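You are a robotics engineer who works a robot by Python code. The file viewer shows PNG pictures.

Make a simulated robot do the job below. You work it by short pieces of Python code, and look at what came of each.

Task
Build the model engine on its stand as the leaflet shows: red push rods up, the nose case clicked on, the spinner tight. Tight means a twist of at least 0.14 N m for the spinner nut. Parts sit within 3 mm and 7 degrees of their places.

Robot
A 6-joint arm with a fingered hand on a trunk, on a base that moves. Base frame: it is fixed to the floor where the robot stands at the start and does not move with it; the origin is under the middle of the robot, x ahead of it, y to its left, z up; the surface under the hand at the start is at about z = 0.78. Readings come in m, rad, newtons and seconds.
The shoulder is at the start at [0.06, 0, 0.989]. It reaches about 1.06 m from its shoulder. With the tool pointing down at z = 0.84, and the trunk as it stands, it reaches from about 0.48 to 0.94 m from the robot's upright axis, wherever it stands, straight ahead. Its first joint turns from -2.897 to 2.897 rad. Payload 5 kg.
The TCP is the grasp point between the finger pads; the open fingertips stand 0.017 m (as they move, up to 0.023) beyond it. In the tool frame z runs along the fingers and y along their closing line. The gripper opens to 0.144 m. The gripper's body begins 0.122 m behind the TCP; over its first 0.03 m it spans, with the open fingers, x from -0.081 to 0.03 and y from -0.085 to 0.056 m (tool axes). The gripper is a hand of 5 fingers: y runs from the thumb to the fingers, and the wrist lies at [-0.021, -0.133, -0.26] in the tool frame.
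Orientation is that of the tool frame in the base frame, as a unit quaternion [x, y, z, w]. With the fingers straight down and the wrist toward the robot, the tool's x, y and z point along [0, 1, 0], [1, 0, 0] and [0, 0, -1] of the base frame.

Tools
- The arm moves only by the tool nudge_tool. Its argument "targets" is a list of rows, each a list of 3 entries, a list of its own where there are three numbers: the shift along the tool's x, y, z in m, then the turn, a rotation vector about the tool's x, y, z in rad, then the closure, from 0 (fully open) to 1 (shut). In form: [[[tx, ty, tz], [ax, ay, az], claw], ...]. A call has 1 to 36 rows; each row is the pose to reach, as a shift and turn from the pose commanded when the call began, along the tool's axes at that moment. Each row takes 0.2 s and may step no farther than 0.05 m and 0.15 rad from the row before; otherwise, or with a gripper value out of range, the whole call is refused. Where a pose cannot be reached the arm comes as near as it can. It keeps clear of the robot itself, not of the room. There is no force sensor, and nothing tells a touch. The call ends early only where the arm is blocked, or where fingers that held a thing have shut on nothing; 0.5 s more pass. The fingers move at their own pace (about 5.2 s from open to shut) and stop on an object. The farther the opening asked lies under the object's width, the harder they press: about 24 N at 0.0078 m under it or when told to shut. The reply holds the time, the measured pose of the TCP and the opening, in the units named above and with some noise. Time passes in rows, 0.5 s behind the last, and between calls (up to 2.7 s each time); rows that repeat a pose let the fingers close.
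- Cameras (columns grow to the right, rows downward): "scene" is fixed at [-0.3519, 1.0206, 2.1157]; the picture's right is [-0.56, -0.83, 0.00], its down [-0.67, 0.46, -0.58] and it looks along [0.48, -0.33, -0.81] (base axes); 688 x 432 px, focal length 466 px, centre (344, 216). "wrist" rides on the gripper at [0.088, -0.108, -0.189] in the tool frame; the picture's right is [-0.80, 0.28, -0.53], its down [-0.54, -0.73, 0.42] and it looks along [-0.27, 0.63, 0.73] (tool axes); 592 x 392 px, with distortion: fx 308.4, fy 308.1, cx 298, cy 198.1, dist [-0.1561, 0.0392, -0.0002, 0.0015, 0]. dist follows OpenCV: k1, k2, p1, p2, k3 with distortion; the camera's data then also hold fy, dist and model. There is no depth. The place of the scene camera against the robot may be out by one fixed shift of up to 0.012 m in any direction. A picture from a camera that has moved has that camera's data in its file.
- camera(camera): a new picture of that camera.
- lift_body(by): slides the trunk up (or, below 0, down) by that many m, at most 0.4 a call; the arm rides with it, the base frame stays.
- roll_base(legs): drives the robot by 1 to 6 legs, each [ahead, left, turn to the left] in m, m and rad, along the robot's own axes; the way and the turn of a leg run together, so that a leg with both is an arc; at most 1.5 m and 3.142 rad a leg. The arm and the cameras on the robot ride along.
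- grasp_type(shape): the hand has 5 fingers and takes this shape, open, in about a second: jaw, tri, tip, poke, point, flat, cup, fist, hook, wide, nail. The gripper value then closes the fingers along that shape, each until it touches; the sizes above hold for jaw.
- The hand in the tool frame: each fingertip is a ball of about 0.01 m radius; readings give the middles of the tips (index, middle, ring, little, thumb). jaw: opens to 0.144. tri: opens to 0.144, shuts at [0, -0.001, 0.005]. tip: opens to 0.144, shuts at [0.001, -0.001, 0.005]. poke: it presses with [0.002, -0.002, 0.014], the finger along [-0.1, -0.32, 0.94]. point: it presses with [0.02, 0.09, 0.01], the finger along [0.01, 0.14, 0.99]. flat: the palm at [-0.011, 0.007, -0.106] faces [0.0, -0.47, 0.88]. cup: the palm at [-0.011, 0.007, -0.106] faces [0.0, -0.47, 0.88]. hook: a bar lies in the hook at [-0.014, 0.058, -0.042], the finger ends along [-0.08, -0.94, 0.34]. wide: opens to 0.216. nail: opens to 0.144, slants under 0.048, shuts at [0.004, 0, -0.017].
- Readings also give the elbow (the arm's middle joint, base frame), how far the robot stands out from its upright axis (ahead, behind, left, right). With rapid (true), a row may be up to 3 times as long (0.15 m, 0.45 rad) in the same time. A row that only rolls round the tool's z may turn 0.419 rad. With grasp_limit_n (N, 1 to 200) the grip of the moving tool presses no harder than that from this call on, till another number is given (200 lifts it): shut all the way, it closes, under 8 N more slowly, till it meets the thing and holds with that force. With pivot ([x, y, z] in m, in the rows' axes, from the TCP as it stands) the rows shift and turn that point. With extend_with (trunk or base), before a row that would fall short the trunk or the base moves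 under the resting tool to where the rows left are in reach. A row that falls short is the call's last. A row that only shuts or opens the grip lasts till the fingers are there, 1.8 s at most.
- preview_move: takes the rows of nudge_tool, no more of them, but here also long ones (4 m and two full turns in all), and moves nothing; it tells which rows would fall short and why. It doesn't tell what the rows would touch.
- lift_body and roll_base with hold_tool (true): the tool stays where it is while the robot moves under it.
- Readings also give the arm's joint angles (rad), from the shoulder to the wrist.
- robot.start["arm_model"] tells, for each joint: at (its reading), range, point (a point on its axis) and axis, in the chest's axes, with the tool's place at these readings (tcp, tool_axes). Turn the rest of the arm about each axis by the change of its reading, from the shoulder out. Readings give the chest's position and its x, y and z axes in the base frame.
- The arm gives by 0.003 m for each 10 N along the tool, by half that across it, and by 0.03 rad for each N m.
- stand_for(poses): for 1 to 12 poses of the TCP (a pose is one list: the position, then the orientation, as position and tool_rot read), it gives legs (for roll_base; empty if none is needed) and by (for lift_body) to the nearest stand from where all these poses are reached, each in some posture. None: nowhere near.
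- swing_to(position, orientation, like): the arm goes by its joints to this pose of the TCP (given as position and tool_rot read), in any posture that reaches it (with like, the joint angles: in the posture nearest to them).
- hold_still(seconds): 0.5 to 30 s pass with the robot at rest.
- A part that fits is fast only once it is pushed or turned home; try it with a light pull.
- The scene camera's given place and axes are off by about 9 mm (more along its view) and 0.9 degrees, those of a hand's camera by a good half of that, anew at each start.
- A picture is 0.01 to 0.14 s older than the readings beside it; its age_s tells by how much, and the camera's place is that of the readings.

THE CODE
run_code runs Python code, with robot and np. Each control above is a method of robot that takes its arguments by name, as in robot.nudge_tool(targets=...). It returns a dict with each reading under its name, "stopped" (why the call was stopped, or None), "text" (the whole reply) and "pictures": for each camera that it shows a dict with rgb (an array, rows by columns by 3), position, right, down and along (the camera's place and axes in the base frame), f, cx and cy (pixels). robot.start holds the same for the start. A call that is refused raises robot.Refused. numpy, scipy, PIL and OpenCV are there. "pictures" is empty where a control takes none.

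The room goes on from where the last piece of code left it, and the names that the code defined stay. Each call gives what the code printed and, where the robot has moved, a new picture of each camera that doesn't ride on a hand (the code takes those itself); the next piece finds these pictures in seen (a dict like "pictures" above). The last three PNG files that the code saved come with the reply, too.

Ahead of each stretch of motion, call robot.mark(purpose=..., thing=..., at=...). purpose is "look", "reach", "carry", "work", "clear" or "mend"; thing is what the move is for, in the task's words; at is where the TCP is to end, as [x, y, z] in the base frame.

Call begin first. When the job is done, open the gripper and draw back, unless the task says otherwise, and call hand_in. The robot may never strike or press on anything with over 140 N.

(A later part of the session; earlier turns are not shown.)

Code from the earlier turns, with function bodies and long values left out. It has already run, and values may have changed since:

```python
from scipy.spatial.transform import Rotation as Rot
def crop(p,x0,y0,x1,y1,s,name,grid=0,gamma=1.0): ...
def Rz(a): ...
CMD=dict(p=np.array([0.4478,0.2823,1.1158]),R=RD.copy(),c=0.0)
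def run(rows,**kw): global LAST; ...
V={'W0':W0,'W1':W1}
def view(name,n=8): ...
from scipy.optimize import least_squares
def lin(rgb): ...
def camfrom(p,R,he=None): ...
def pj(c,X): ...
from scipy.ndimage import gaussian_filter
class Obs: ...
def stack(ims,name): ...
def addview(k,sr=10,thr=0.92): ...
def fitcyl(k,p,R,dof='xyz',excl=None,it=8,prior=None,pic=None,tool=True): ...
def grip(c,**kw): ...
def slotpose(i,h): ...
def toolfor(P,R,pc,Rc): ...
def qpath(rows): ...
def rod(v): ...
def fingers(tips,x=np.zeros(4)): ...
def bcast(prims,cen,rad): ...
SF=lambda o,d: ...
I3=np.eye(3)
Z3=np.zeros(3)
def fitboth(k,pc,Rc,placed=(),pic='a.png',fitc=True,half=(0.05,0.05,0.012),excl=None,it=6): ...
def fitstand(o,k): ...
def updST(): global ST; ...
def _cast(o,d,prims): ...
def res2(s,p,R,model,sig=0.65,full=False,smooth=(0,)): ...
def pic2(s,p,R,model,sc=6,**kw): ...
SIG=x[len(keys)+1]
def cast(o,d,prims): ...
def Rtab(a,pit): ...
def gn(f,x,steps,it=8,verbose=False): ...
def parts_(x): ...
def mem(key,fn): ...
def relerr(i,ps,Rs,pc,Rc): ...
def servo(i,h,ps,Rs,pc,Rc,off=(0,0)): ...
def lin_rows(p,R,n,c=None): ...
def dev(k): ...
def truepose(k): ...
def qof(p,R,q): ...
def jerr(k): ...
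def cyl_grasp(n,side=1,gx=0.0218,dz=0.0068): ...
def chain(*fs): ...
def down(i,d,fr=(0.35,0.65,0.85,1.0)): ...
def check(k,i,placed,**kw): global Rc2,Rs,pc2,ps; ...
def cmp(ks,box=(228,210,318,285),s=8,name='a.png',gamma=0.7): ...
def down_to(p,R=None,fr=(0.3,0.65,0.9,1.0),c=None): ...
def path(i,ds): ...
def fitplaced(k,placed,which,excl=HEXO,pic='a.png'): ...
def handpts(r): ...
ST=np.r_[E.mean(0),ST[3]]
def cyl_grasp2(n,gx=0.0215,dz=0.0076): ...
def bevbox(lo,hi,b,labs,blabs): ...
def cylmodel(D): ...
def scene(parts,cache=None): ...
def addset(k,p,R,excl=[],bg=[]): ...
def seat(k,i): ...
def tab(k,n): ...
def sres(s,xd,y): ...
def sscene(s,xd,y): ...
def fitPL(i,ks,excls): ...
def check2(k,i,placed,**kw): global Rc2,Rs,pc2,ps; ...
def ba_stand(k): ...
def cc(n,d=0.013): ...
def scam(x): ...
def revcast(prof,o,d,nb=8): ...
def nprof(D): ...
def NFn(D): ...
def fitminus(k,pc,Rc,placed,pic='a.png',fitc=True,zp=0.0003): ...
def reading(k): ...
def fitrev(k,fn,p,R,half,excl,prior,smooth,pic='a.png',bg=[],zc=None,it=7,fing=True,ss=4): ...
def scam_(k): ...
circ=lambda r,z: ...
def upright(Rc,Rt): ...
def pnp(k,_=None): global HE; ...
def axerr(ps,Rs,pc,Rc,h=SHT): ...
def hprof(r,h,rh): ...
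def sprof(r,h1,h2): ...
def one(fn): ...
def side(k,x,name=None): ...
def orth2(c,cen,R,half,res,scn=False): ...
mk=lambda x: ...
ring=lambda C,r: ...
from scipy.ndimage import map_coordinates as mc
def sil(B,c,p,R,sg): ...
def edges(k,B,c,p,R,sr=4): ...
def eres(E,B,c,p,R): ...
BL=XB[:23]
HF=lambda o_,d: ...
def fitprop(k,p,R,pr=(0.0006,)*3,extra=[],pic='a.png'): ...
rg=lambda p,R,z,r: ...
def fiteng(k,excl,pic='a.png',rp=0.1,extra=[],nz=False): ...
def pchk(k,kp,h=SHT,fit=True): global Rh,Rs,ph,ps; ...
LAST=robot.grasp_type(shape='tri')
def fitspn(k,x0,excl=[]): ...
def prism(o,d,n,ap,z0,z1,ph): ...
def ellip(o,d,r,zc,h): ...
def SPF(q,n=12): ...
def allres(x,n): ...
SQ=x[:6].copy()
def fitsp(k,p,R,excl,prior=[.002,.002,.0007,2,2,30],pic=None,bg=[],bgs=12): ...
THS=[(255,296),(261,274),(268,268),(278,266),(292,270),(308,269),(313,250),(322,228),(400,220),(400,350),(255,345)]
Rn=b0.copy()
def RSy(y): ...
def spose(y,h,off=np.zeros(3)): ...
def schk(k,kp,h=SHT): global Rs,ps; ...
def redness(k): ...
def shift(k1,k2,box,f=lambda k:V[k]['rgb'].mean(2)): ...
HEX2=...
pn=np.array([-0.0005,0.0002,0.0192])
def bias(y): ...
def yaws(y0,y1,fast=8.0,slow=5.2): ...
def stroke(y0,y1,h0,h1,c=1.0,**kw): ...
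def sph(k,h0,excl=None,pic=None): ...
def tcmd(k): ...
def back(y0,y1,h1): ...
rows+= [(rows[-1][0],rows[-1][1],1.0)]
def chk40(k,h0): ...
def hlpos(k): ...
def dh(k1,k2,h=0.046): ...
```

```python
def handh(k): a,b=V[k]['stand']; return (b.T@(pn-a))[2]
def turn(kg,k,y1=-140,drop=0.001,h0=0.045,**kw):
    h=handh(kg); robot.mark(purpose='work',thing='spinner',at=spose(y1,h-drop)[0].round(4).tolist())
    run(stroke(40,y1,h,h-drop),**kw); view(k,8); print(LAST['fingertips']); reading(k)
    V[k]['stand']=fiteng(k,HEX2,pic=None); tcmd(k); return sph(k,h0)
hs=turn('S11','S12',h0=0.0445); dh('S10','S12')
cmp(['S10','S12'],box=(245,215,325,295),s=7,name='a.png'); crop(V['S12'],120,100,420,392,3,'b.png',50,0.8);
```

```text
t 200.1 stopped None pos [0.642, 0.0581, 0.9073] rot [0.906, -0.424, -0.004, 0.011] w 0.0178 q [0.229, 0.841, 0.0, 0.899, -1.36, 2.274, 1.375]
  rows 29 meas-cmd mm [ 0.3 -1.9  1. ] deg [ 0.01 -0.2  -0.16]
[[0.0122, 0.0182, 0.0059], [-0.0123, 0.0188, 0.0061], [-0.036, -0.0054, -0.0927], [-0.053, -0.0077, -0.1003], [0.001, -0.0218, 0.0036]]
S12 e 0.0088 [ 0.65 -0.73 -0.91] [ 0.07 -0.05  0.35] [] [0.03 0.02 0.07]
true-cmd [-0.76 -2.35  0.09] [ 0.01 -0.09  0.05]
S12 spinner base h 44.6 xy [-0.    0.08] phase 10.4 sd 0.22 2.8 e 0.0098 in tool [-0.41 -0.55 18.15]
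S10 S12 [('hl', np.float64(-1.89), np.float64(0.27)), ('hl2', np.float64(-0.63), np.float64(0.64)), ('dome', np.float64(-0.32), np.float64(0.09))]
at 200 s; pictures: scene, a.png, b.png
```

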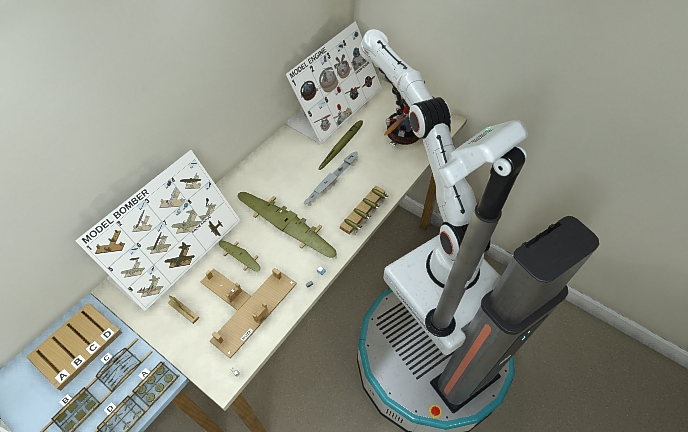

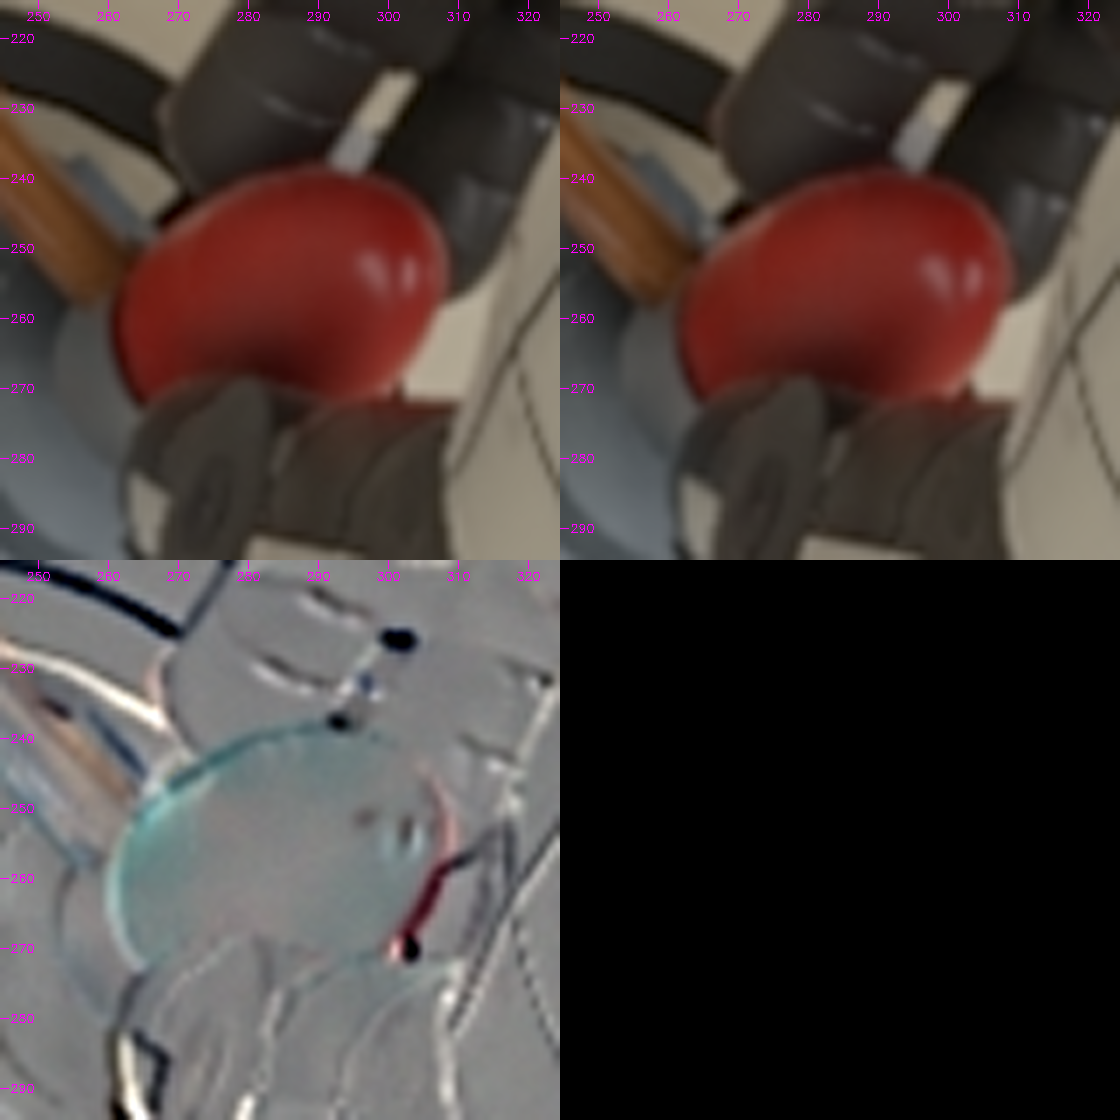

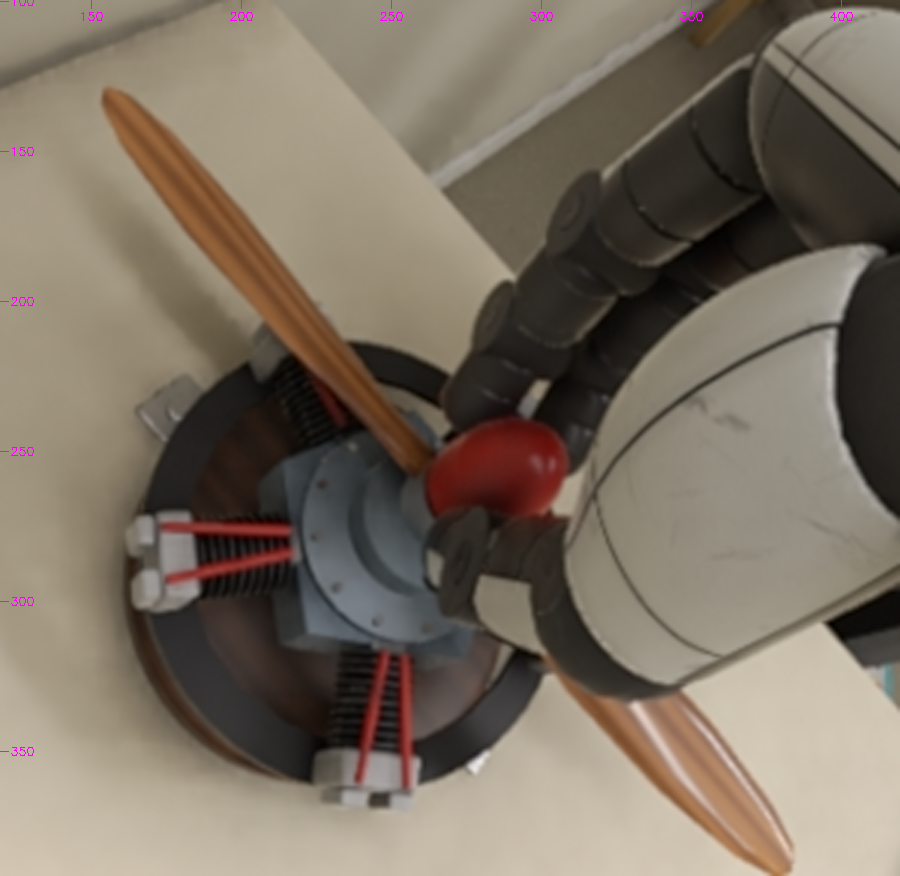

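```python
def regrip(k,h,h0,y0=-140,**kw):
    robot.mark(purpose='reach',thing='spinner',at=spose(40,h)[0].round(4).tolist())
    rows=back(y0,40,h); rows+=[(rows[-1][0],rows[-1][1],1.0)]; run(rows,**kw); return chk40(k,h0)
def propdir(k):
    ps,Rs=V[k]['stand']; tc=camfrom(Z3,I3); im=V[k]['rgb']; o=(im[...,0]-im[...,1])/(im.sum(2)+1); o2=(im[...,1]-im[...,2])/(im.sum(2)+1); m=((o>0.08)&(o2>0.06)).astype(np.float32)
    A=np.arange(0,180,0.5); s=np.r_[-0.14:-0.085:0.004,0.088:0.141:0.004]; sc_=[]
    for a in A: uv=pj(tc,ps+(np.c_[s,0*s,0*s+0.0345]@Rz(a-ST[3]).T)@Rs.T); sc_.append(mc(m,[uv[:,1],uv[:,0]],order=1).sum())
    a=A[gaussian_filter(np.array(sc_),4,mode='wrap').argmax()]; pose=lambda x:(ps+Rs@[0,0,0.028+x[3]/1000],Rs@Rz(a-ST[3])@rod(x[:3])); x=np.zeros(4)
    for sr in(5,2): E=edges(k,BL,tc,*pose(x),sr); x=least_squares(lambda x:np.r_[eres(E,BL,tc,*pose(x))/0.2,x/[.3,.3,5,1]],x,loss='soft_l1').x
    print(k,'propeller dir',round(a+x[2],2),'tilt',np.round(x[:2],2),'dz',round(x[3],2)); return a+x[2]
propdir('S11');propdir('S12')
regrip('S13',0.0448,0.0448); hs=turn('S13','S14',drop=0.0007,h0=0.044); a=propdir('S14')
ok=abs(a-110)<3 and hs<0.0443 and abs(LAST['fingertips'][4][0])<0.002
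if ok:
    regrip('S15',0.0445,0.0442); hs=turn('S15','S16',drop=0.0007,h0=0.0434); propdir('S16')
k='S16' if ok else 'S14'
cmp(['S12',k],box=(245,215,325,295),s=7,name='a.png'); crop(V[k],120,100,420,392,3,'b.png',50,0.8);
```

```text
S11 propeller dir 108.67 tilt [ 3.82 -0.09] dz 0.73
S12 propeller dir 109.68 tilt [-1.38  1.01] dz 0.61
t 207.6 stopped None pos [0.6386, 0.0593, 0.907] rot [0.423, 0.906, 0.011, 0.004] w 0.0201 q [0.644, 0.553, 0.0, 1.37, 0.337, 1.365, -2.007]
  rows 26 meas-cmd mm [-1.2  0.6 -0.1] deg [-0.01  0.2  -0.05]
[[0.013, 0.0175, 0.0052], [-0.0122, 0.0193, 0.0062], [-0.0362, -0.0094, -0.0846], [-0.051, -0.0096, -0.0923], [0.0002, -0.0226, 0.0042]]
pnp 53 0.037
true-cmd [-0.15  1.17 -0.88] [ 0.01  0.15 -0.07]
S13 spinner base h 44.81 xy [-0.05 -0.19] phase 1.9 sd 0.24 6.8 e 0.0144 in tool [-1.97 -0.63 17.79]
t 214.0 stopped None pos [0.6416, 0.0572, 0.9066] rot [0.906, -0.423, -0.003, 0.014] w 0.0176 q [0.229, 0.845, 0.0, 0.895, -1.363, 2.272, 1.379]
  rows 29 meas-cmd mm [-0.1 -2.8  0.9] deg [-0.35 -0.16 -0.05]
[[0.0131, 0.0161, 0.0058], [-0.0118, 0.0188, 0.0057], [-0.0362, -0.0057, -0.0931], [-0.0514, -0.0079, -0.0994], [0.0002, -0.0226, 0.0042]]
S14 e 0.0085 [ 0.66 -0.34 -0.34] [0.   0.03 0.3 ] [] [0.03 0.02 0.06]
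true-cmd [ 0.09 -3.5   0.03] [-0.15 -0.03  0.15]
S14 spinner base h 43.71 xy [-0.01  0.06] phase 28.9 sd 0.23 5.8 e 0.01 in tool [-1.88 -0.71 18.38]
S14 propeller dir 109.86 tilt [-1.23  1.03] dz 0.77
t 221.3 stopped None pos [0.6411, 0.0567, 0.9087] rot [0.423, 0.906, 0.012, 0.005] w 0.0256 q [0.644, 0.559, 0.0, 1.358, 0.333, 1.372, -2.005]
  rows 26 meas-cmd mm [ 1.3 -2.   1.9] deg [ 0.04  0.05 -0.05]
[[0.0111, 0.0206, 0.0043], [-0.0124, 0.0203, 0.0042], [-0.0355, -0.0087, -0.0915], [-0.0521, -0.0096, -0.0986], [0.0002, -0.0205, 0.0032]]
pnp 52 0.039
true-cmd [ 0.61 -1.02  0.94] [ 0.01  0.18 -0.15]
S15 spinner base h 44.32 xy [-0.03 -0.15] phase 4.6 sd 0.27 9.3 e 0.0164 in tool [ 0.16  0.13 19.82]
t 227.6 stopped None pos [0.6431, 0.0599, 0.9094] rot [0.906, -0.422, -0.007, 0.012] w 0.025 q [0.227, 0.843, 0.0, 0.894, -1.368, 2.283, 1.368]
  rows 29 meas-cmd mm [ 1.4 -0.1  2.2] deg [0.06 0.16 0.05]
[[0.0111, 0.0206, 0.0043], [-0.0137, 0.0198, 0.0041], [-0.0361, -0.0063, -0.0935], [-0.0529, -0.0068, -0.0996], [0.0006, -0.0205, 0.0025]]
S16 e 0.0089 [ 0.76 -2.3  -1.34] [0.04 0.01 0.35] [] [0.03 0.02 0.07]
true-cmd [-0.44 -0.79  0.02] [-0.07 -0.04  0.25]
S16 spinner base h 44.18 xy [0.05 0.21] phase 6.6 sd 0.23 3.7 e 0.0115 in tool [ 0.67  0.75 19.45]
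S16 propeller dir 109.72 tilt [-1.48  1.08] dz 0.65
at 228 s; pictures: scene, a.png, b.png
```

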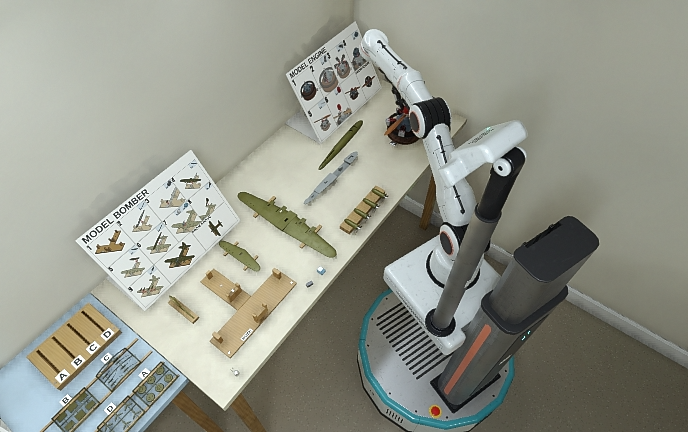

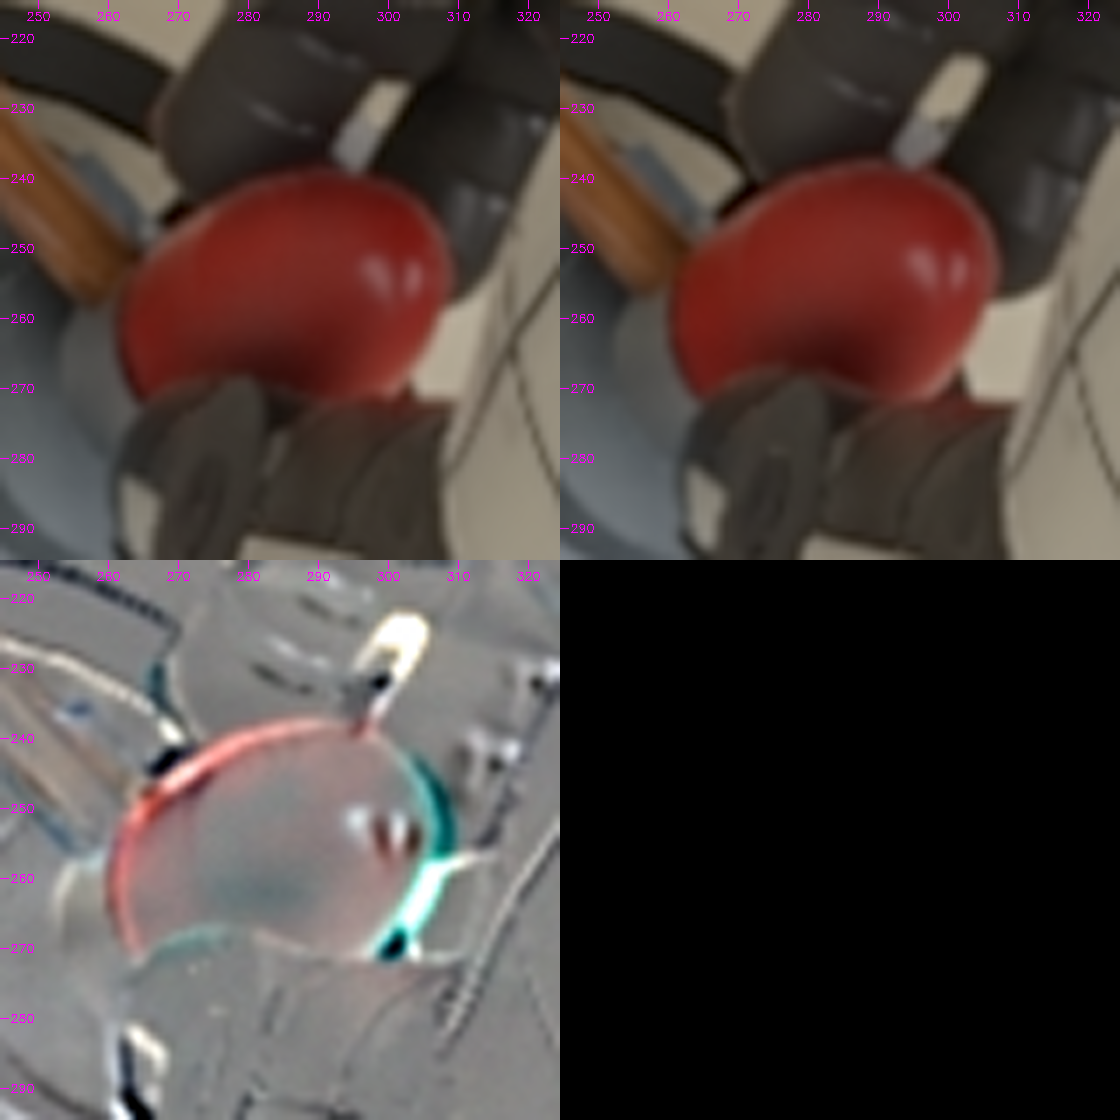

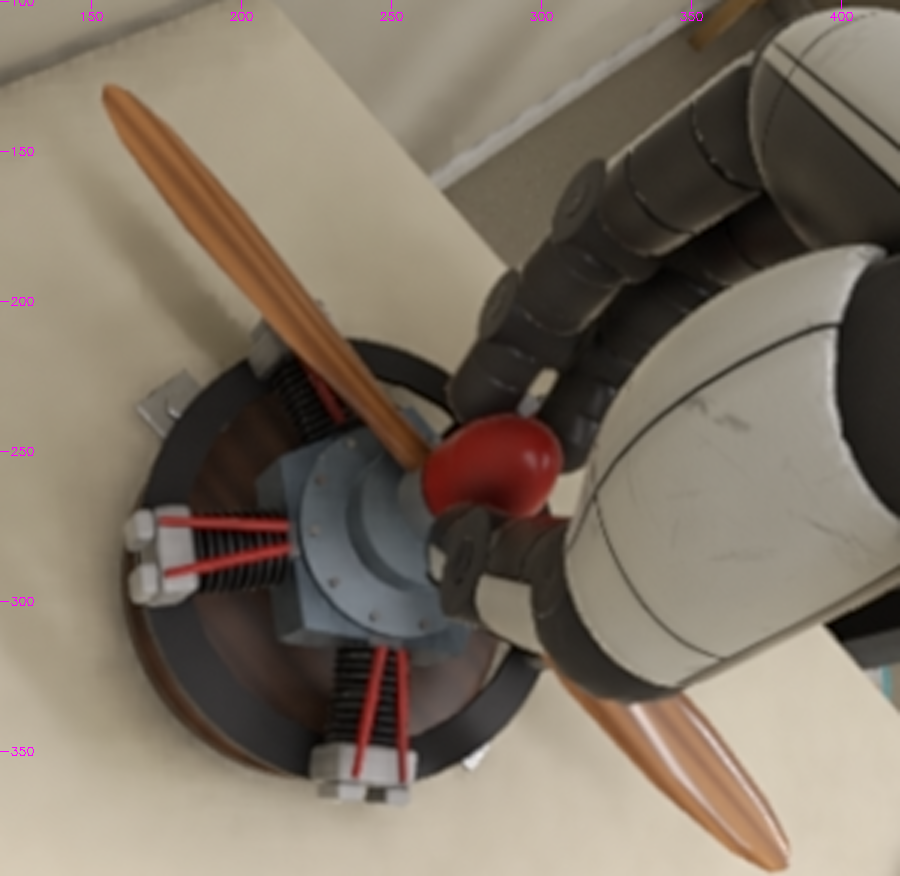

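```python
def goback(k,h,h0,y0=-140,**kw):
    robot.mark(purpose='reach',thing='spinner',at=spose(40,h)[0].round(4).tolist())
    rows=back(y0,40,h); rows=[(p,R,min(c,0.76 if i==0 else 0.74)) for i,(p,R,c) in enumerate(rows)]; run(rows,**kw); return chk40(k,h0)
hs=goback('S17',0.044,0.0437); propdir('S17'); dh('S9','S17'); dh('S9','S15'); dh('S9','S13')
cmp(['S9','S17'],box=(245,215,325,295),s=7,name='a.png'); crop(V['S17'],120,100,420,392,3,'b.png',50,0.8);
```

```text
t 233.9 stopped None pos [0.6397, 0.0576, 0.9052] rot [0.422, 0.907, 0.012, 0.005] w 0.0356 q [0.644, 0.557, 0.0, 1.367, 0.337, 1.367, -2.012]
  rows 25 meas-cmd mm [-0.1 -1.1 -1.1] deg [0.04 0.05 0.1 ]
[[0.0119, 0.0293, 0.0055], [-0.0133, 0.0295, 0.0056], [-0.035, -0.0097, -0.0787], [-0.0519, -0.0117, -0.088], [0.0, -0.03, 0.0045]]
pnp 53 0.035
true-cmd [ 0.14  0.21 -1.29] [0.05 0.06 0.06]
S17 spinner base h 44.22 xy [0.06 0.06] phase 8.9 sd 0.25 5.8 e 0.0188 in tool [-1.23 -0.43 17.17]
S17 propeller dir 108.71 tilt [ 3.88 -0.14] dz 0.67
S9 S17 [('hl', np.float64(-2.5), np.float64(0.01)), ('hl2', np.float64(-2.63), np.float64(1.48)), ('dome', np.float64(-2.79), np.float64(0.48))]
S9 S15 [('hl', np.float64(-1.54), np.float64(0.06)), ('hl2', np.float64(0.32), np.float64(-0.22)), ('dome', np.float64(-1.31), np.float64(0.16))]
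S9 S13 [('hl', np.float64(-1.04), np.float64(-0.01)), ('hl2', np.float64(-1.79), np.float64(2.46)), ('dome', np.float64(-1.52), np.float64(0.6))]
at 234 s; pictures: scene, a.png, b.png
```

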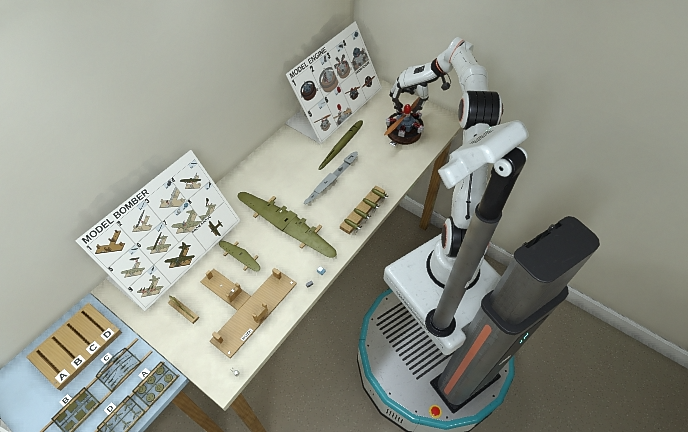

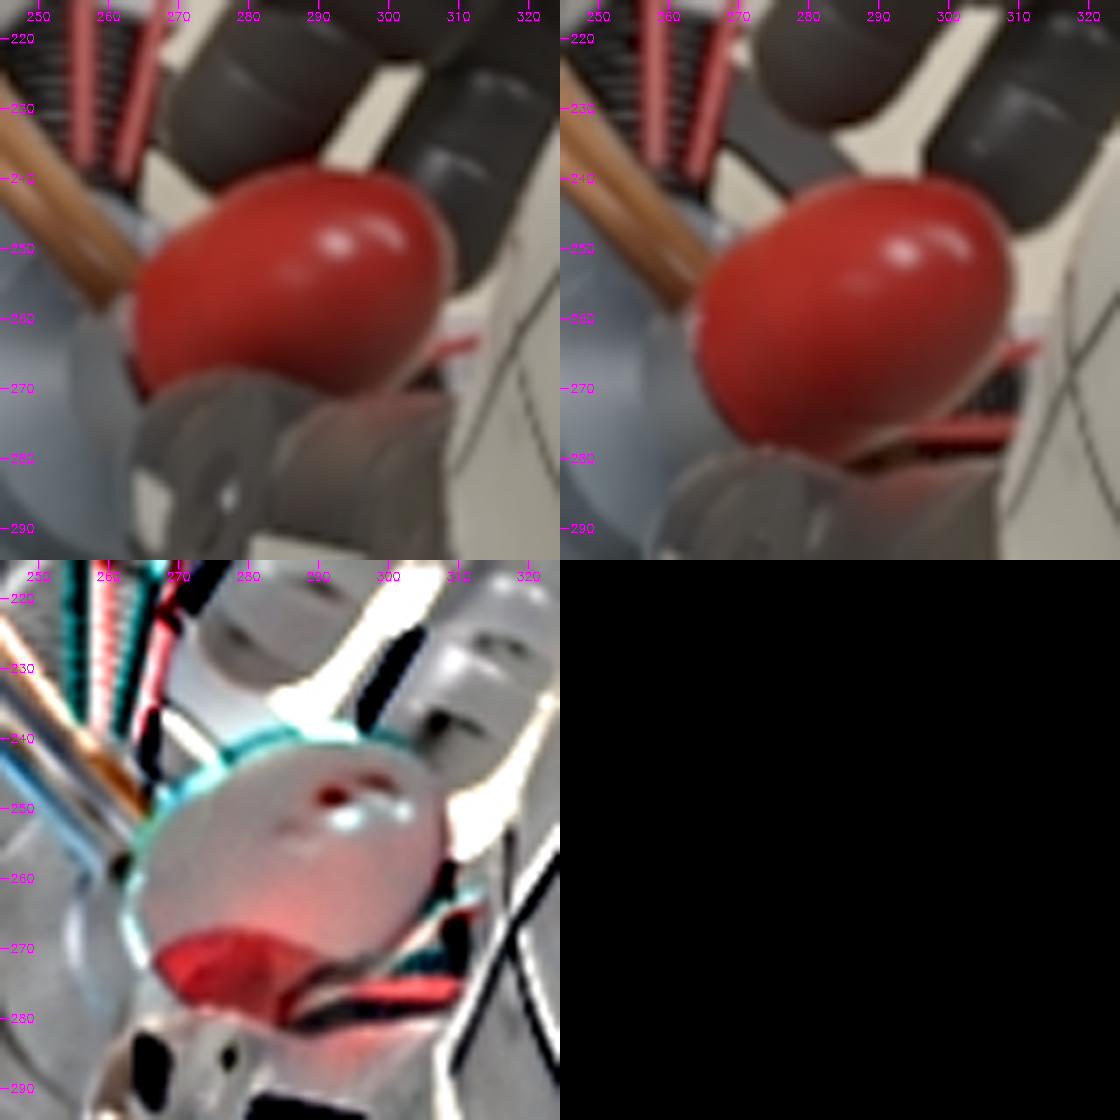

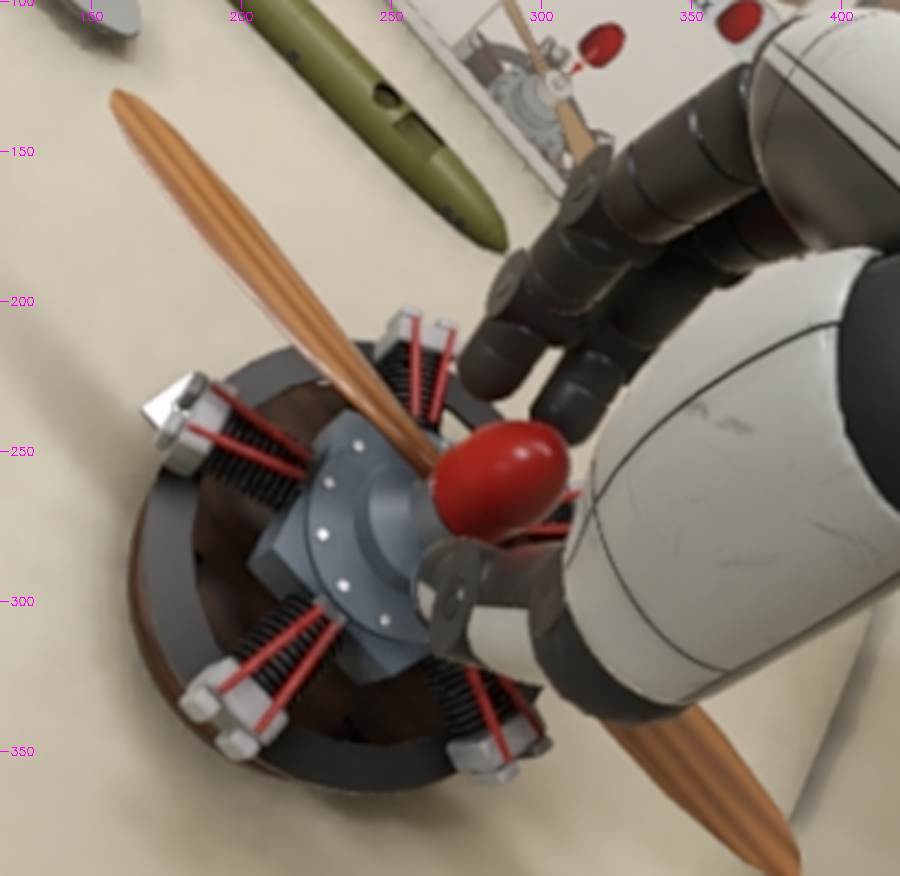

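```python
def turn2(k,h=0.044,y1=-140,drop=0.0006,h0=0.043,**kw):
    robot.mark(purpose='work',thing='spinner',at=spose(y1,h-drop)[0].round(4).tolist())
    run([(CMD['p'].copy(),CMD['R'],1.0)]+stroke(40,y1,h,h-drop),**kw); view(k,8); print(LAST['fingertips']); reading(k)
    V[k]['stand']=fiteng(k,HEX2,pic=None); tcmd(k); propdir(k); return sph(k,h0)
hs=turn2('S18',h0=0.0433)
cmp(['S12','S18'],box=(245,215,325,295),s=7,name='a.png'); crop(V['S18'],120,100,420,392,3,'b.png',50,0.8);
```

```text
t 241.1 stopped None pos [0.6422, 0.0582, 0.9055] rot [0.905, -0.425, -0.003, 0.014] w 0.0165 q [0.227, 0.843, 0.0, 0.901, -1.361, 2.272, 1.382]
  rows 30 meas-cmd mm [ 0.5 -1.8 -0.9] deg [-0.35 -0.16 -0.31]
[[0.0129, 0.0171, 0.0063], [-0.0113, 0.0201, 0.0054], [-0.0361, -0.0056, -0.0931], [-0.0527, -0.0079, -0.1004], [0.0009, -0.0209, 0.0049]]
S18 e 0.009 [ 1.56 -0.01 -0.82] [-0.05 -0.    0.32] [] [0.03 0.02 0.06]
true-cmd [-0.08 -1.73 -1.02] [-0.32 -0.08  0.07]
S18 propeller dir 109.65 tilt [-1.11  0.95] dz 0.65
S18 spinner base h 43.04 xy [0.02 0.08] phase 0.0 sd 0.21 2.8 e 0.0098 in tool [-0.45  0.3  18.71]
at 241 s; pictures: scene, a.png, b.png
```

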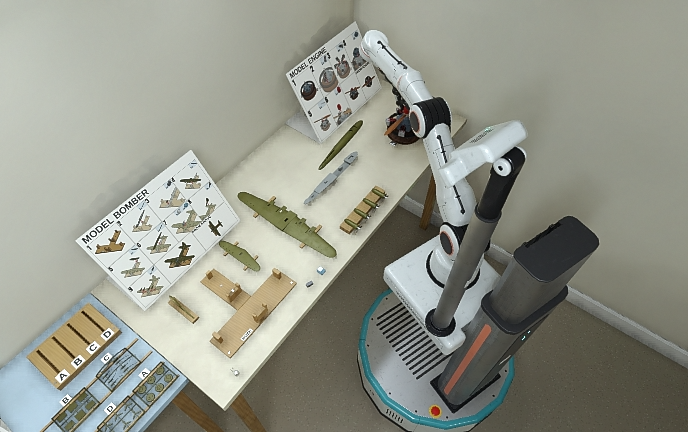

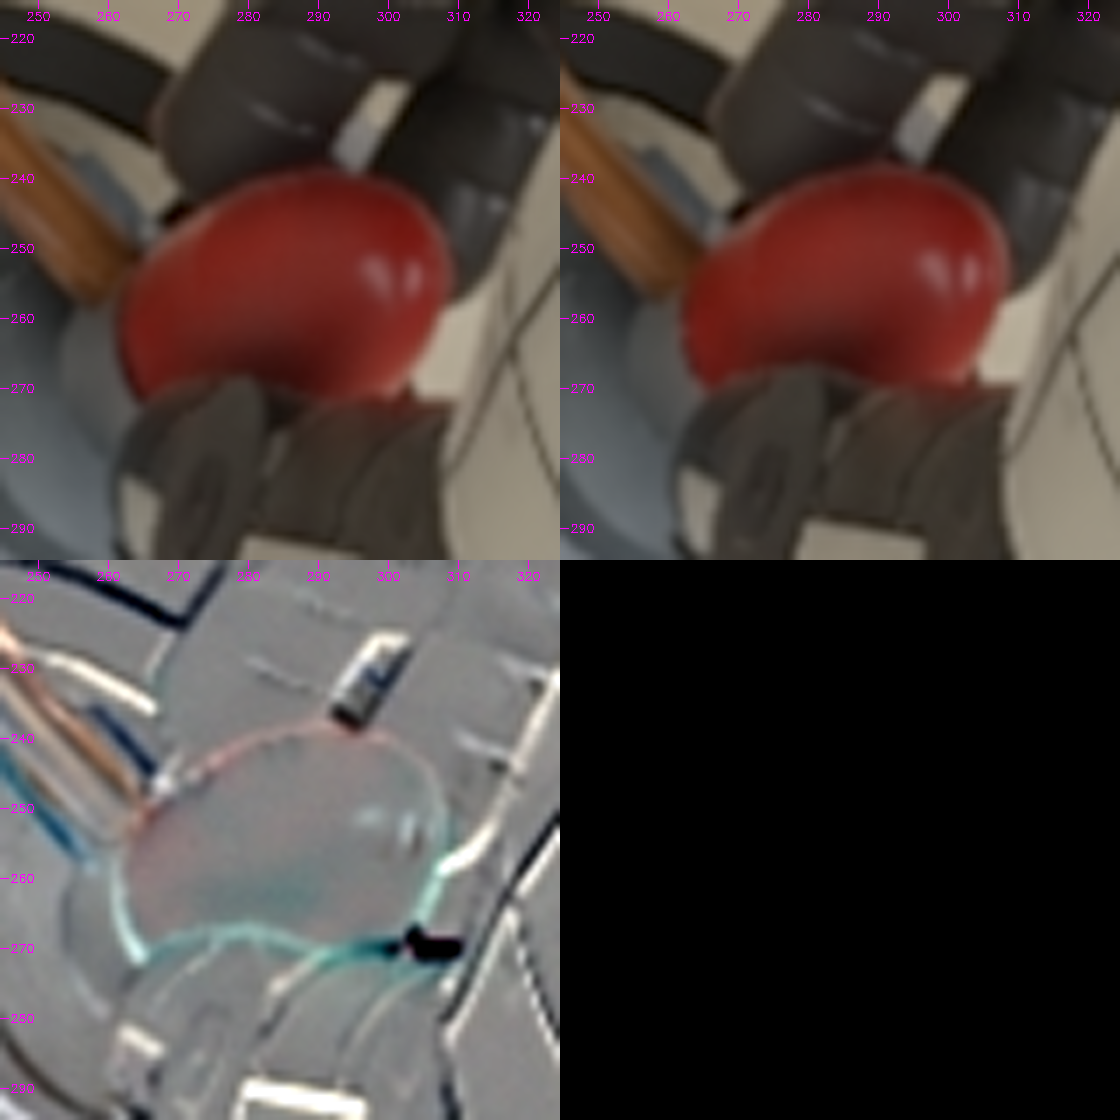

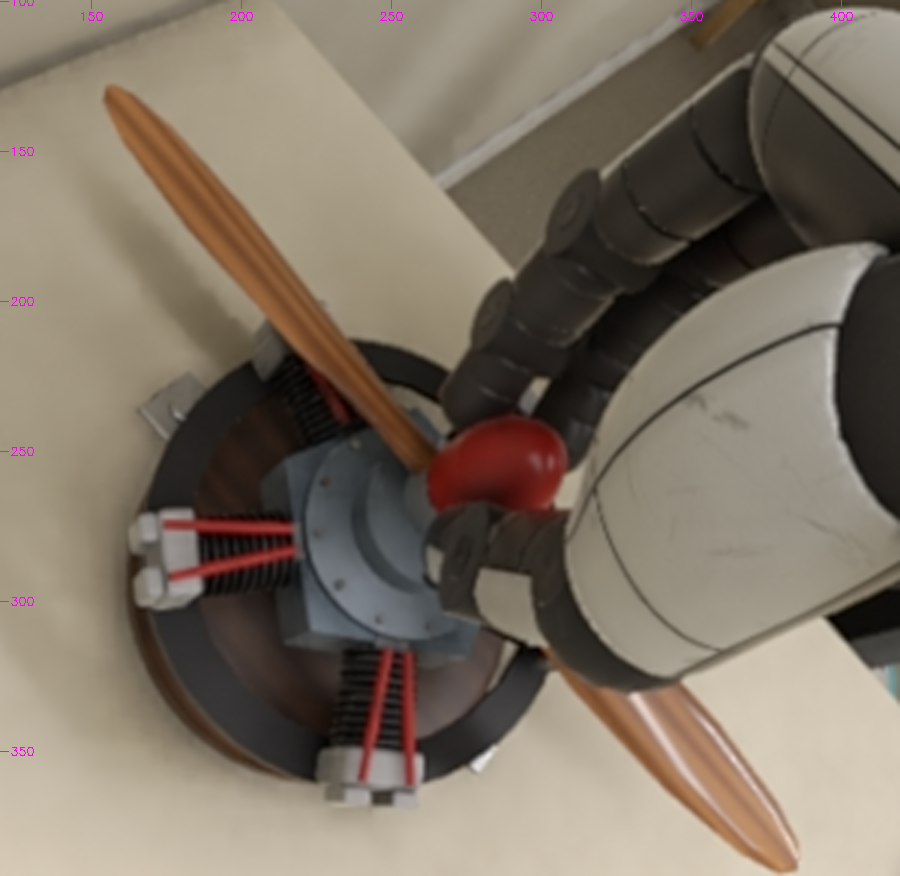

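```python
hs=goback('S19',0.0442,0.0432); dh('S17','S19')
hs=turn2('S20',h=0.0442,h0=0.0426)
cmp(['S17','S19','S18','S20'],box=(245,215,325,295),s=6,name='a.png'); crop(V['S20'],120,100,420,392,3,'b.png',50,0.8);
```

```text
t 247.3 stopped None pos [0.6404, 0.059, 0.907] rot [0.422, 0.907, 0.013, 0.004] w 0.0361 q [0.642, 0.559, 0.0, 1.363, 0.335, 1.37, -2.009]
  rows 25 meas-cmd mm [0.6 0.3 0.5] deg [0.19 0.1  0.1 ]
[[0.0121, 0.0279, 0.0061], [-0.0123, 0.0292, 0.0063], [-0.0351, -0.0098, -0.0781], [-0.051, -0.012, -0.0877], [0.0006, -0.0296, 0.0048]]
pnp 52 0.034
true-cmd [ 0.72  1.12 -0.6 ] [0.03 0.17 0.08]
S19 spinner base h 43.91 xy [ 0.03 -0.01] phase 10.1 sd 0.22 4.3 e 0.0179 in tool [-1.52 -1.41 18.35]
S17 S19 [('hl', np.float64(-0.42), np.float64(0.18)), ('hl2', np.float64(1.7), np.float64(1.18)), ('dome', np.float64(0.17), np.float64(0.16))]
t 254.5 stopped None pos [0.6414, 0.0582, 0.9057] rot [0.905, -0.425, -0.004, 0.013] w 0.0175 q [0.23, 0.843, 0.0, 0.897, -1.361, 2.274, 1.379]
  rows 30 meas-cmd mm [-0.3 -1.8 -0.9] deg [-0.2  -0.11 -0.31]
[[0.0126, 0.0167, 0.0061], [-0.013, 0.0192, 0.0061], [-0.0363, -0.0062, -0.0936], [-0.052, -0.0086, -0.0998], [-0.0004, -0.0223, 0.0045]]
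S20 e 0.0084 [ 0.49 -0.66 -0.31] [-0.01  0.02  0.28] [] [0.03 0.02 0.06]
true-cmd [-0.34 -3.19 -1.12] [-0.07 -0.13 -0.09]
S20 propeller dir 109.85 tilt [-1.31  1.15] dz 0.75
S20 spinner base h 42.74 xy [0.03 0.2 ] phase 0.1 sd 0.21 3.6 e 0.0096 in tool [-1.26 -0.72 19.09]
at 255 s; pictures: scene, a.png, b.png
```

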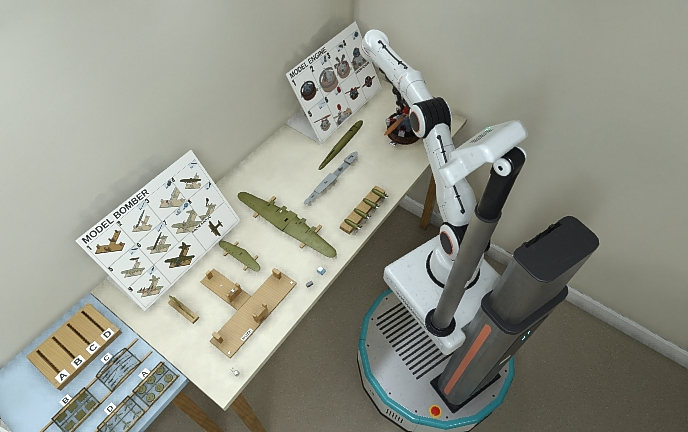

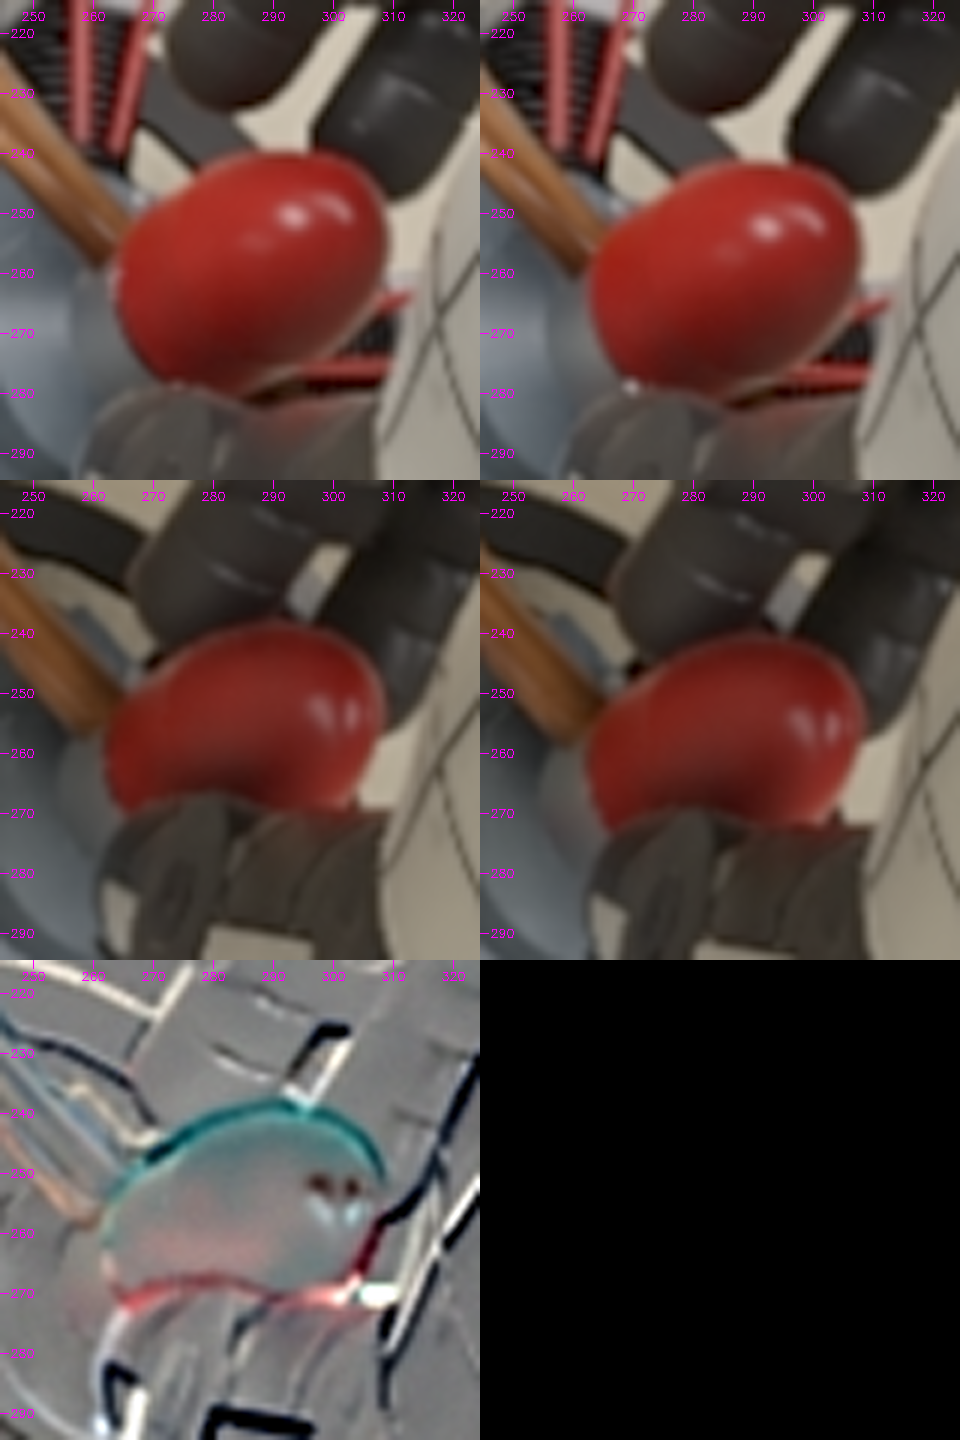

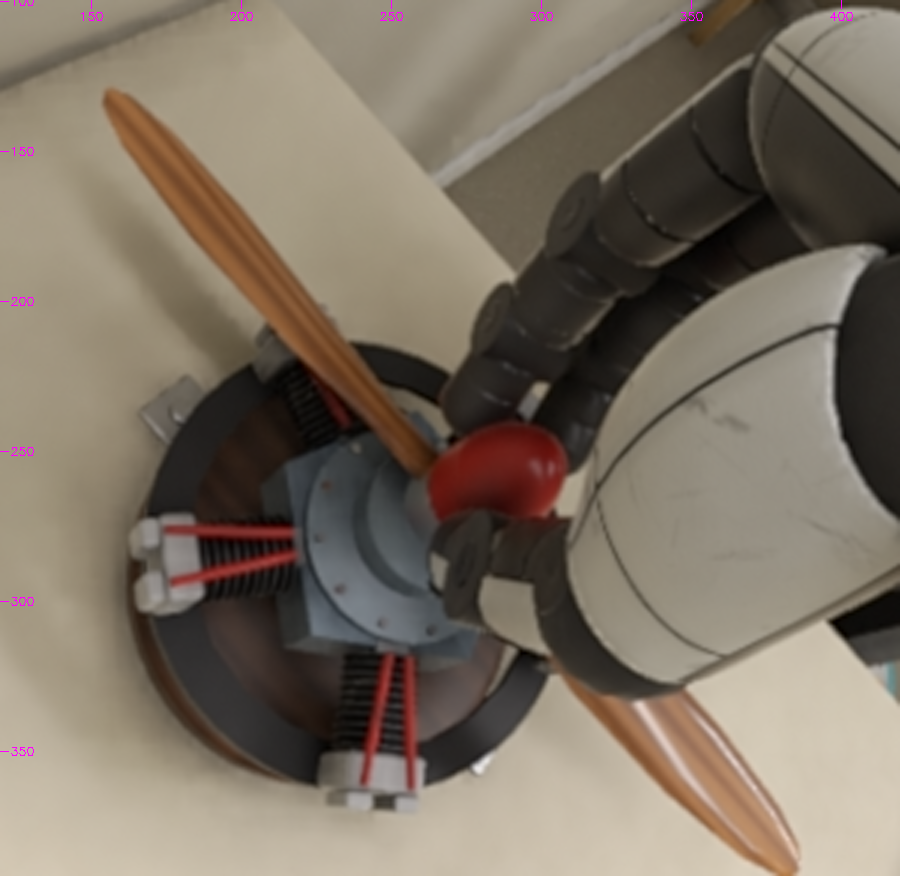

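```python
hs=goback('S21',0.0442,0.0432); dh('S19','S21'); dh('S17','S21')
hs=turn2('S22',h=0.0442,h0=0.0422)
cmp(['S19','S21','S20','S22'],box=(245,215,325,295),s=6,name='a.png'); crop(V['S22'],120,100,420,392,3,'b.png',50,0.8);
```

```text
t 260.8 stopped None pos [0.6389, 0.0575, 0.9071] rot [0.423, 0.906, 0.011, 0.004] w 0.0356 q [0.644, 0.553, 0.0, 1.37, 0.333, 1.365, -2.007]
  rows 25 meas-cmd mm [-0.9 -1.2  0.6] deg [-0.01  0.2  -0.05]
[[0.0113, 0.0282, 0.006], [-0.012, 0.0296, 0.0059], [-0.0347, -0.0101, -0.0773], [-0.0521, -0.0123, -0.0879], [0.0007, -0.0304, 0.0052]]
pnp 52 0.031
true-cmd [-0.96 -0.1   0.07] [-0.16  0.2  -0.09]
S21 spinner base h 43.54 xy [ 0.04 -0.06] phase 20.3 sd 0.25 6.0 e 0.0186 in tool [-1.57  0.69 19.44]
S19 S21 [('hl', np.float64(-0.36), np.float64(-0.19)), ('hl2', np.float64(-1.48), np.float64(-1.43)), ('dome', np.float64(-0.63), np.float64(-0.32))]
S17 S21 [('hl', np.float64(-0.78), np.float64(-0.01)), ('hl2', np.float64(0.07), np.float64(-0.22)), ('dome', np.float64(-0.35), np.float64(-0.16))]
t 268.0 stopped None pos [0.6432, 0.0587, 0.9067] rot [0.905, -0.424, -0.007, 0.013] w 0.0183 q [0.229, 0.848, 0.0, 0.888, -1.37, 2.286, 1.367]
  rows 30 meas-cmd mm [ 1.5 -1.3  0.1] deg [-0.05  0.21 -0.21]
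[[0.0131, 0.0175, 0.0061], [-0.0119, 0.0201, 0.0042], [-0.0357, -0.0067, -0.0914], [-0.0521, -0.0072, -0.0998], [0.001, -0.0208, 0.0039]]
S22 e 0.0086 [ 0.67 -1.15 -1.14] [ 0.07 -0.02  0.31] [] [0.03 0.02 0.06]
true-cmd [ 0.37 -2.19 -1.18] [-0.09  0.08  0.06]
S22 propeller dir 109.74 tilt [-1.3   0.97] dz 0.69
S22 spinner base h 42.35 xy [0.02 0.21] phase 5.0 sd 0.21 4.8 e 0.0102 in tool [-0.89  0.39 19.44]
at 268 s; pictures: scene, a.png, b.png
```

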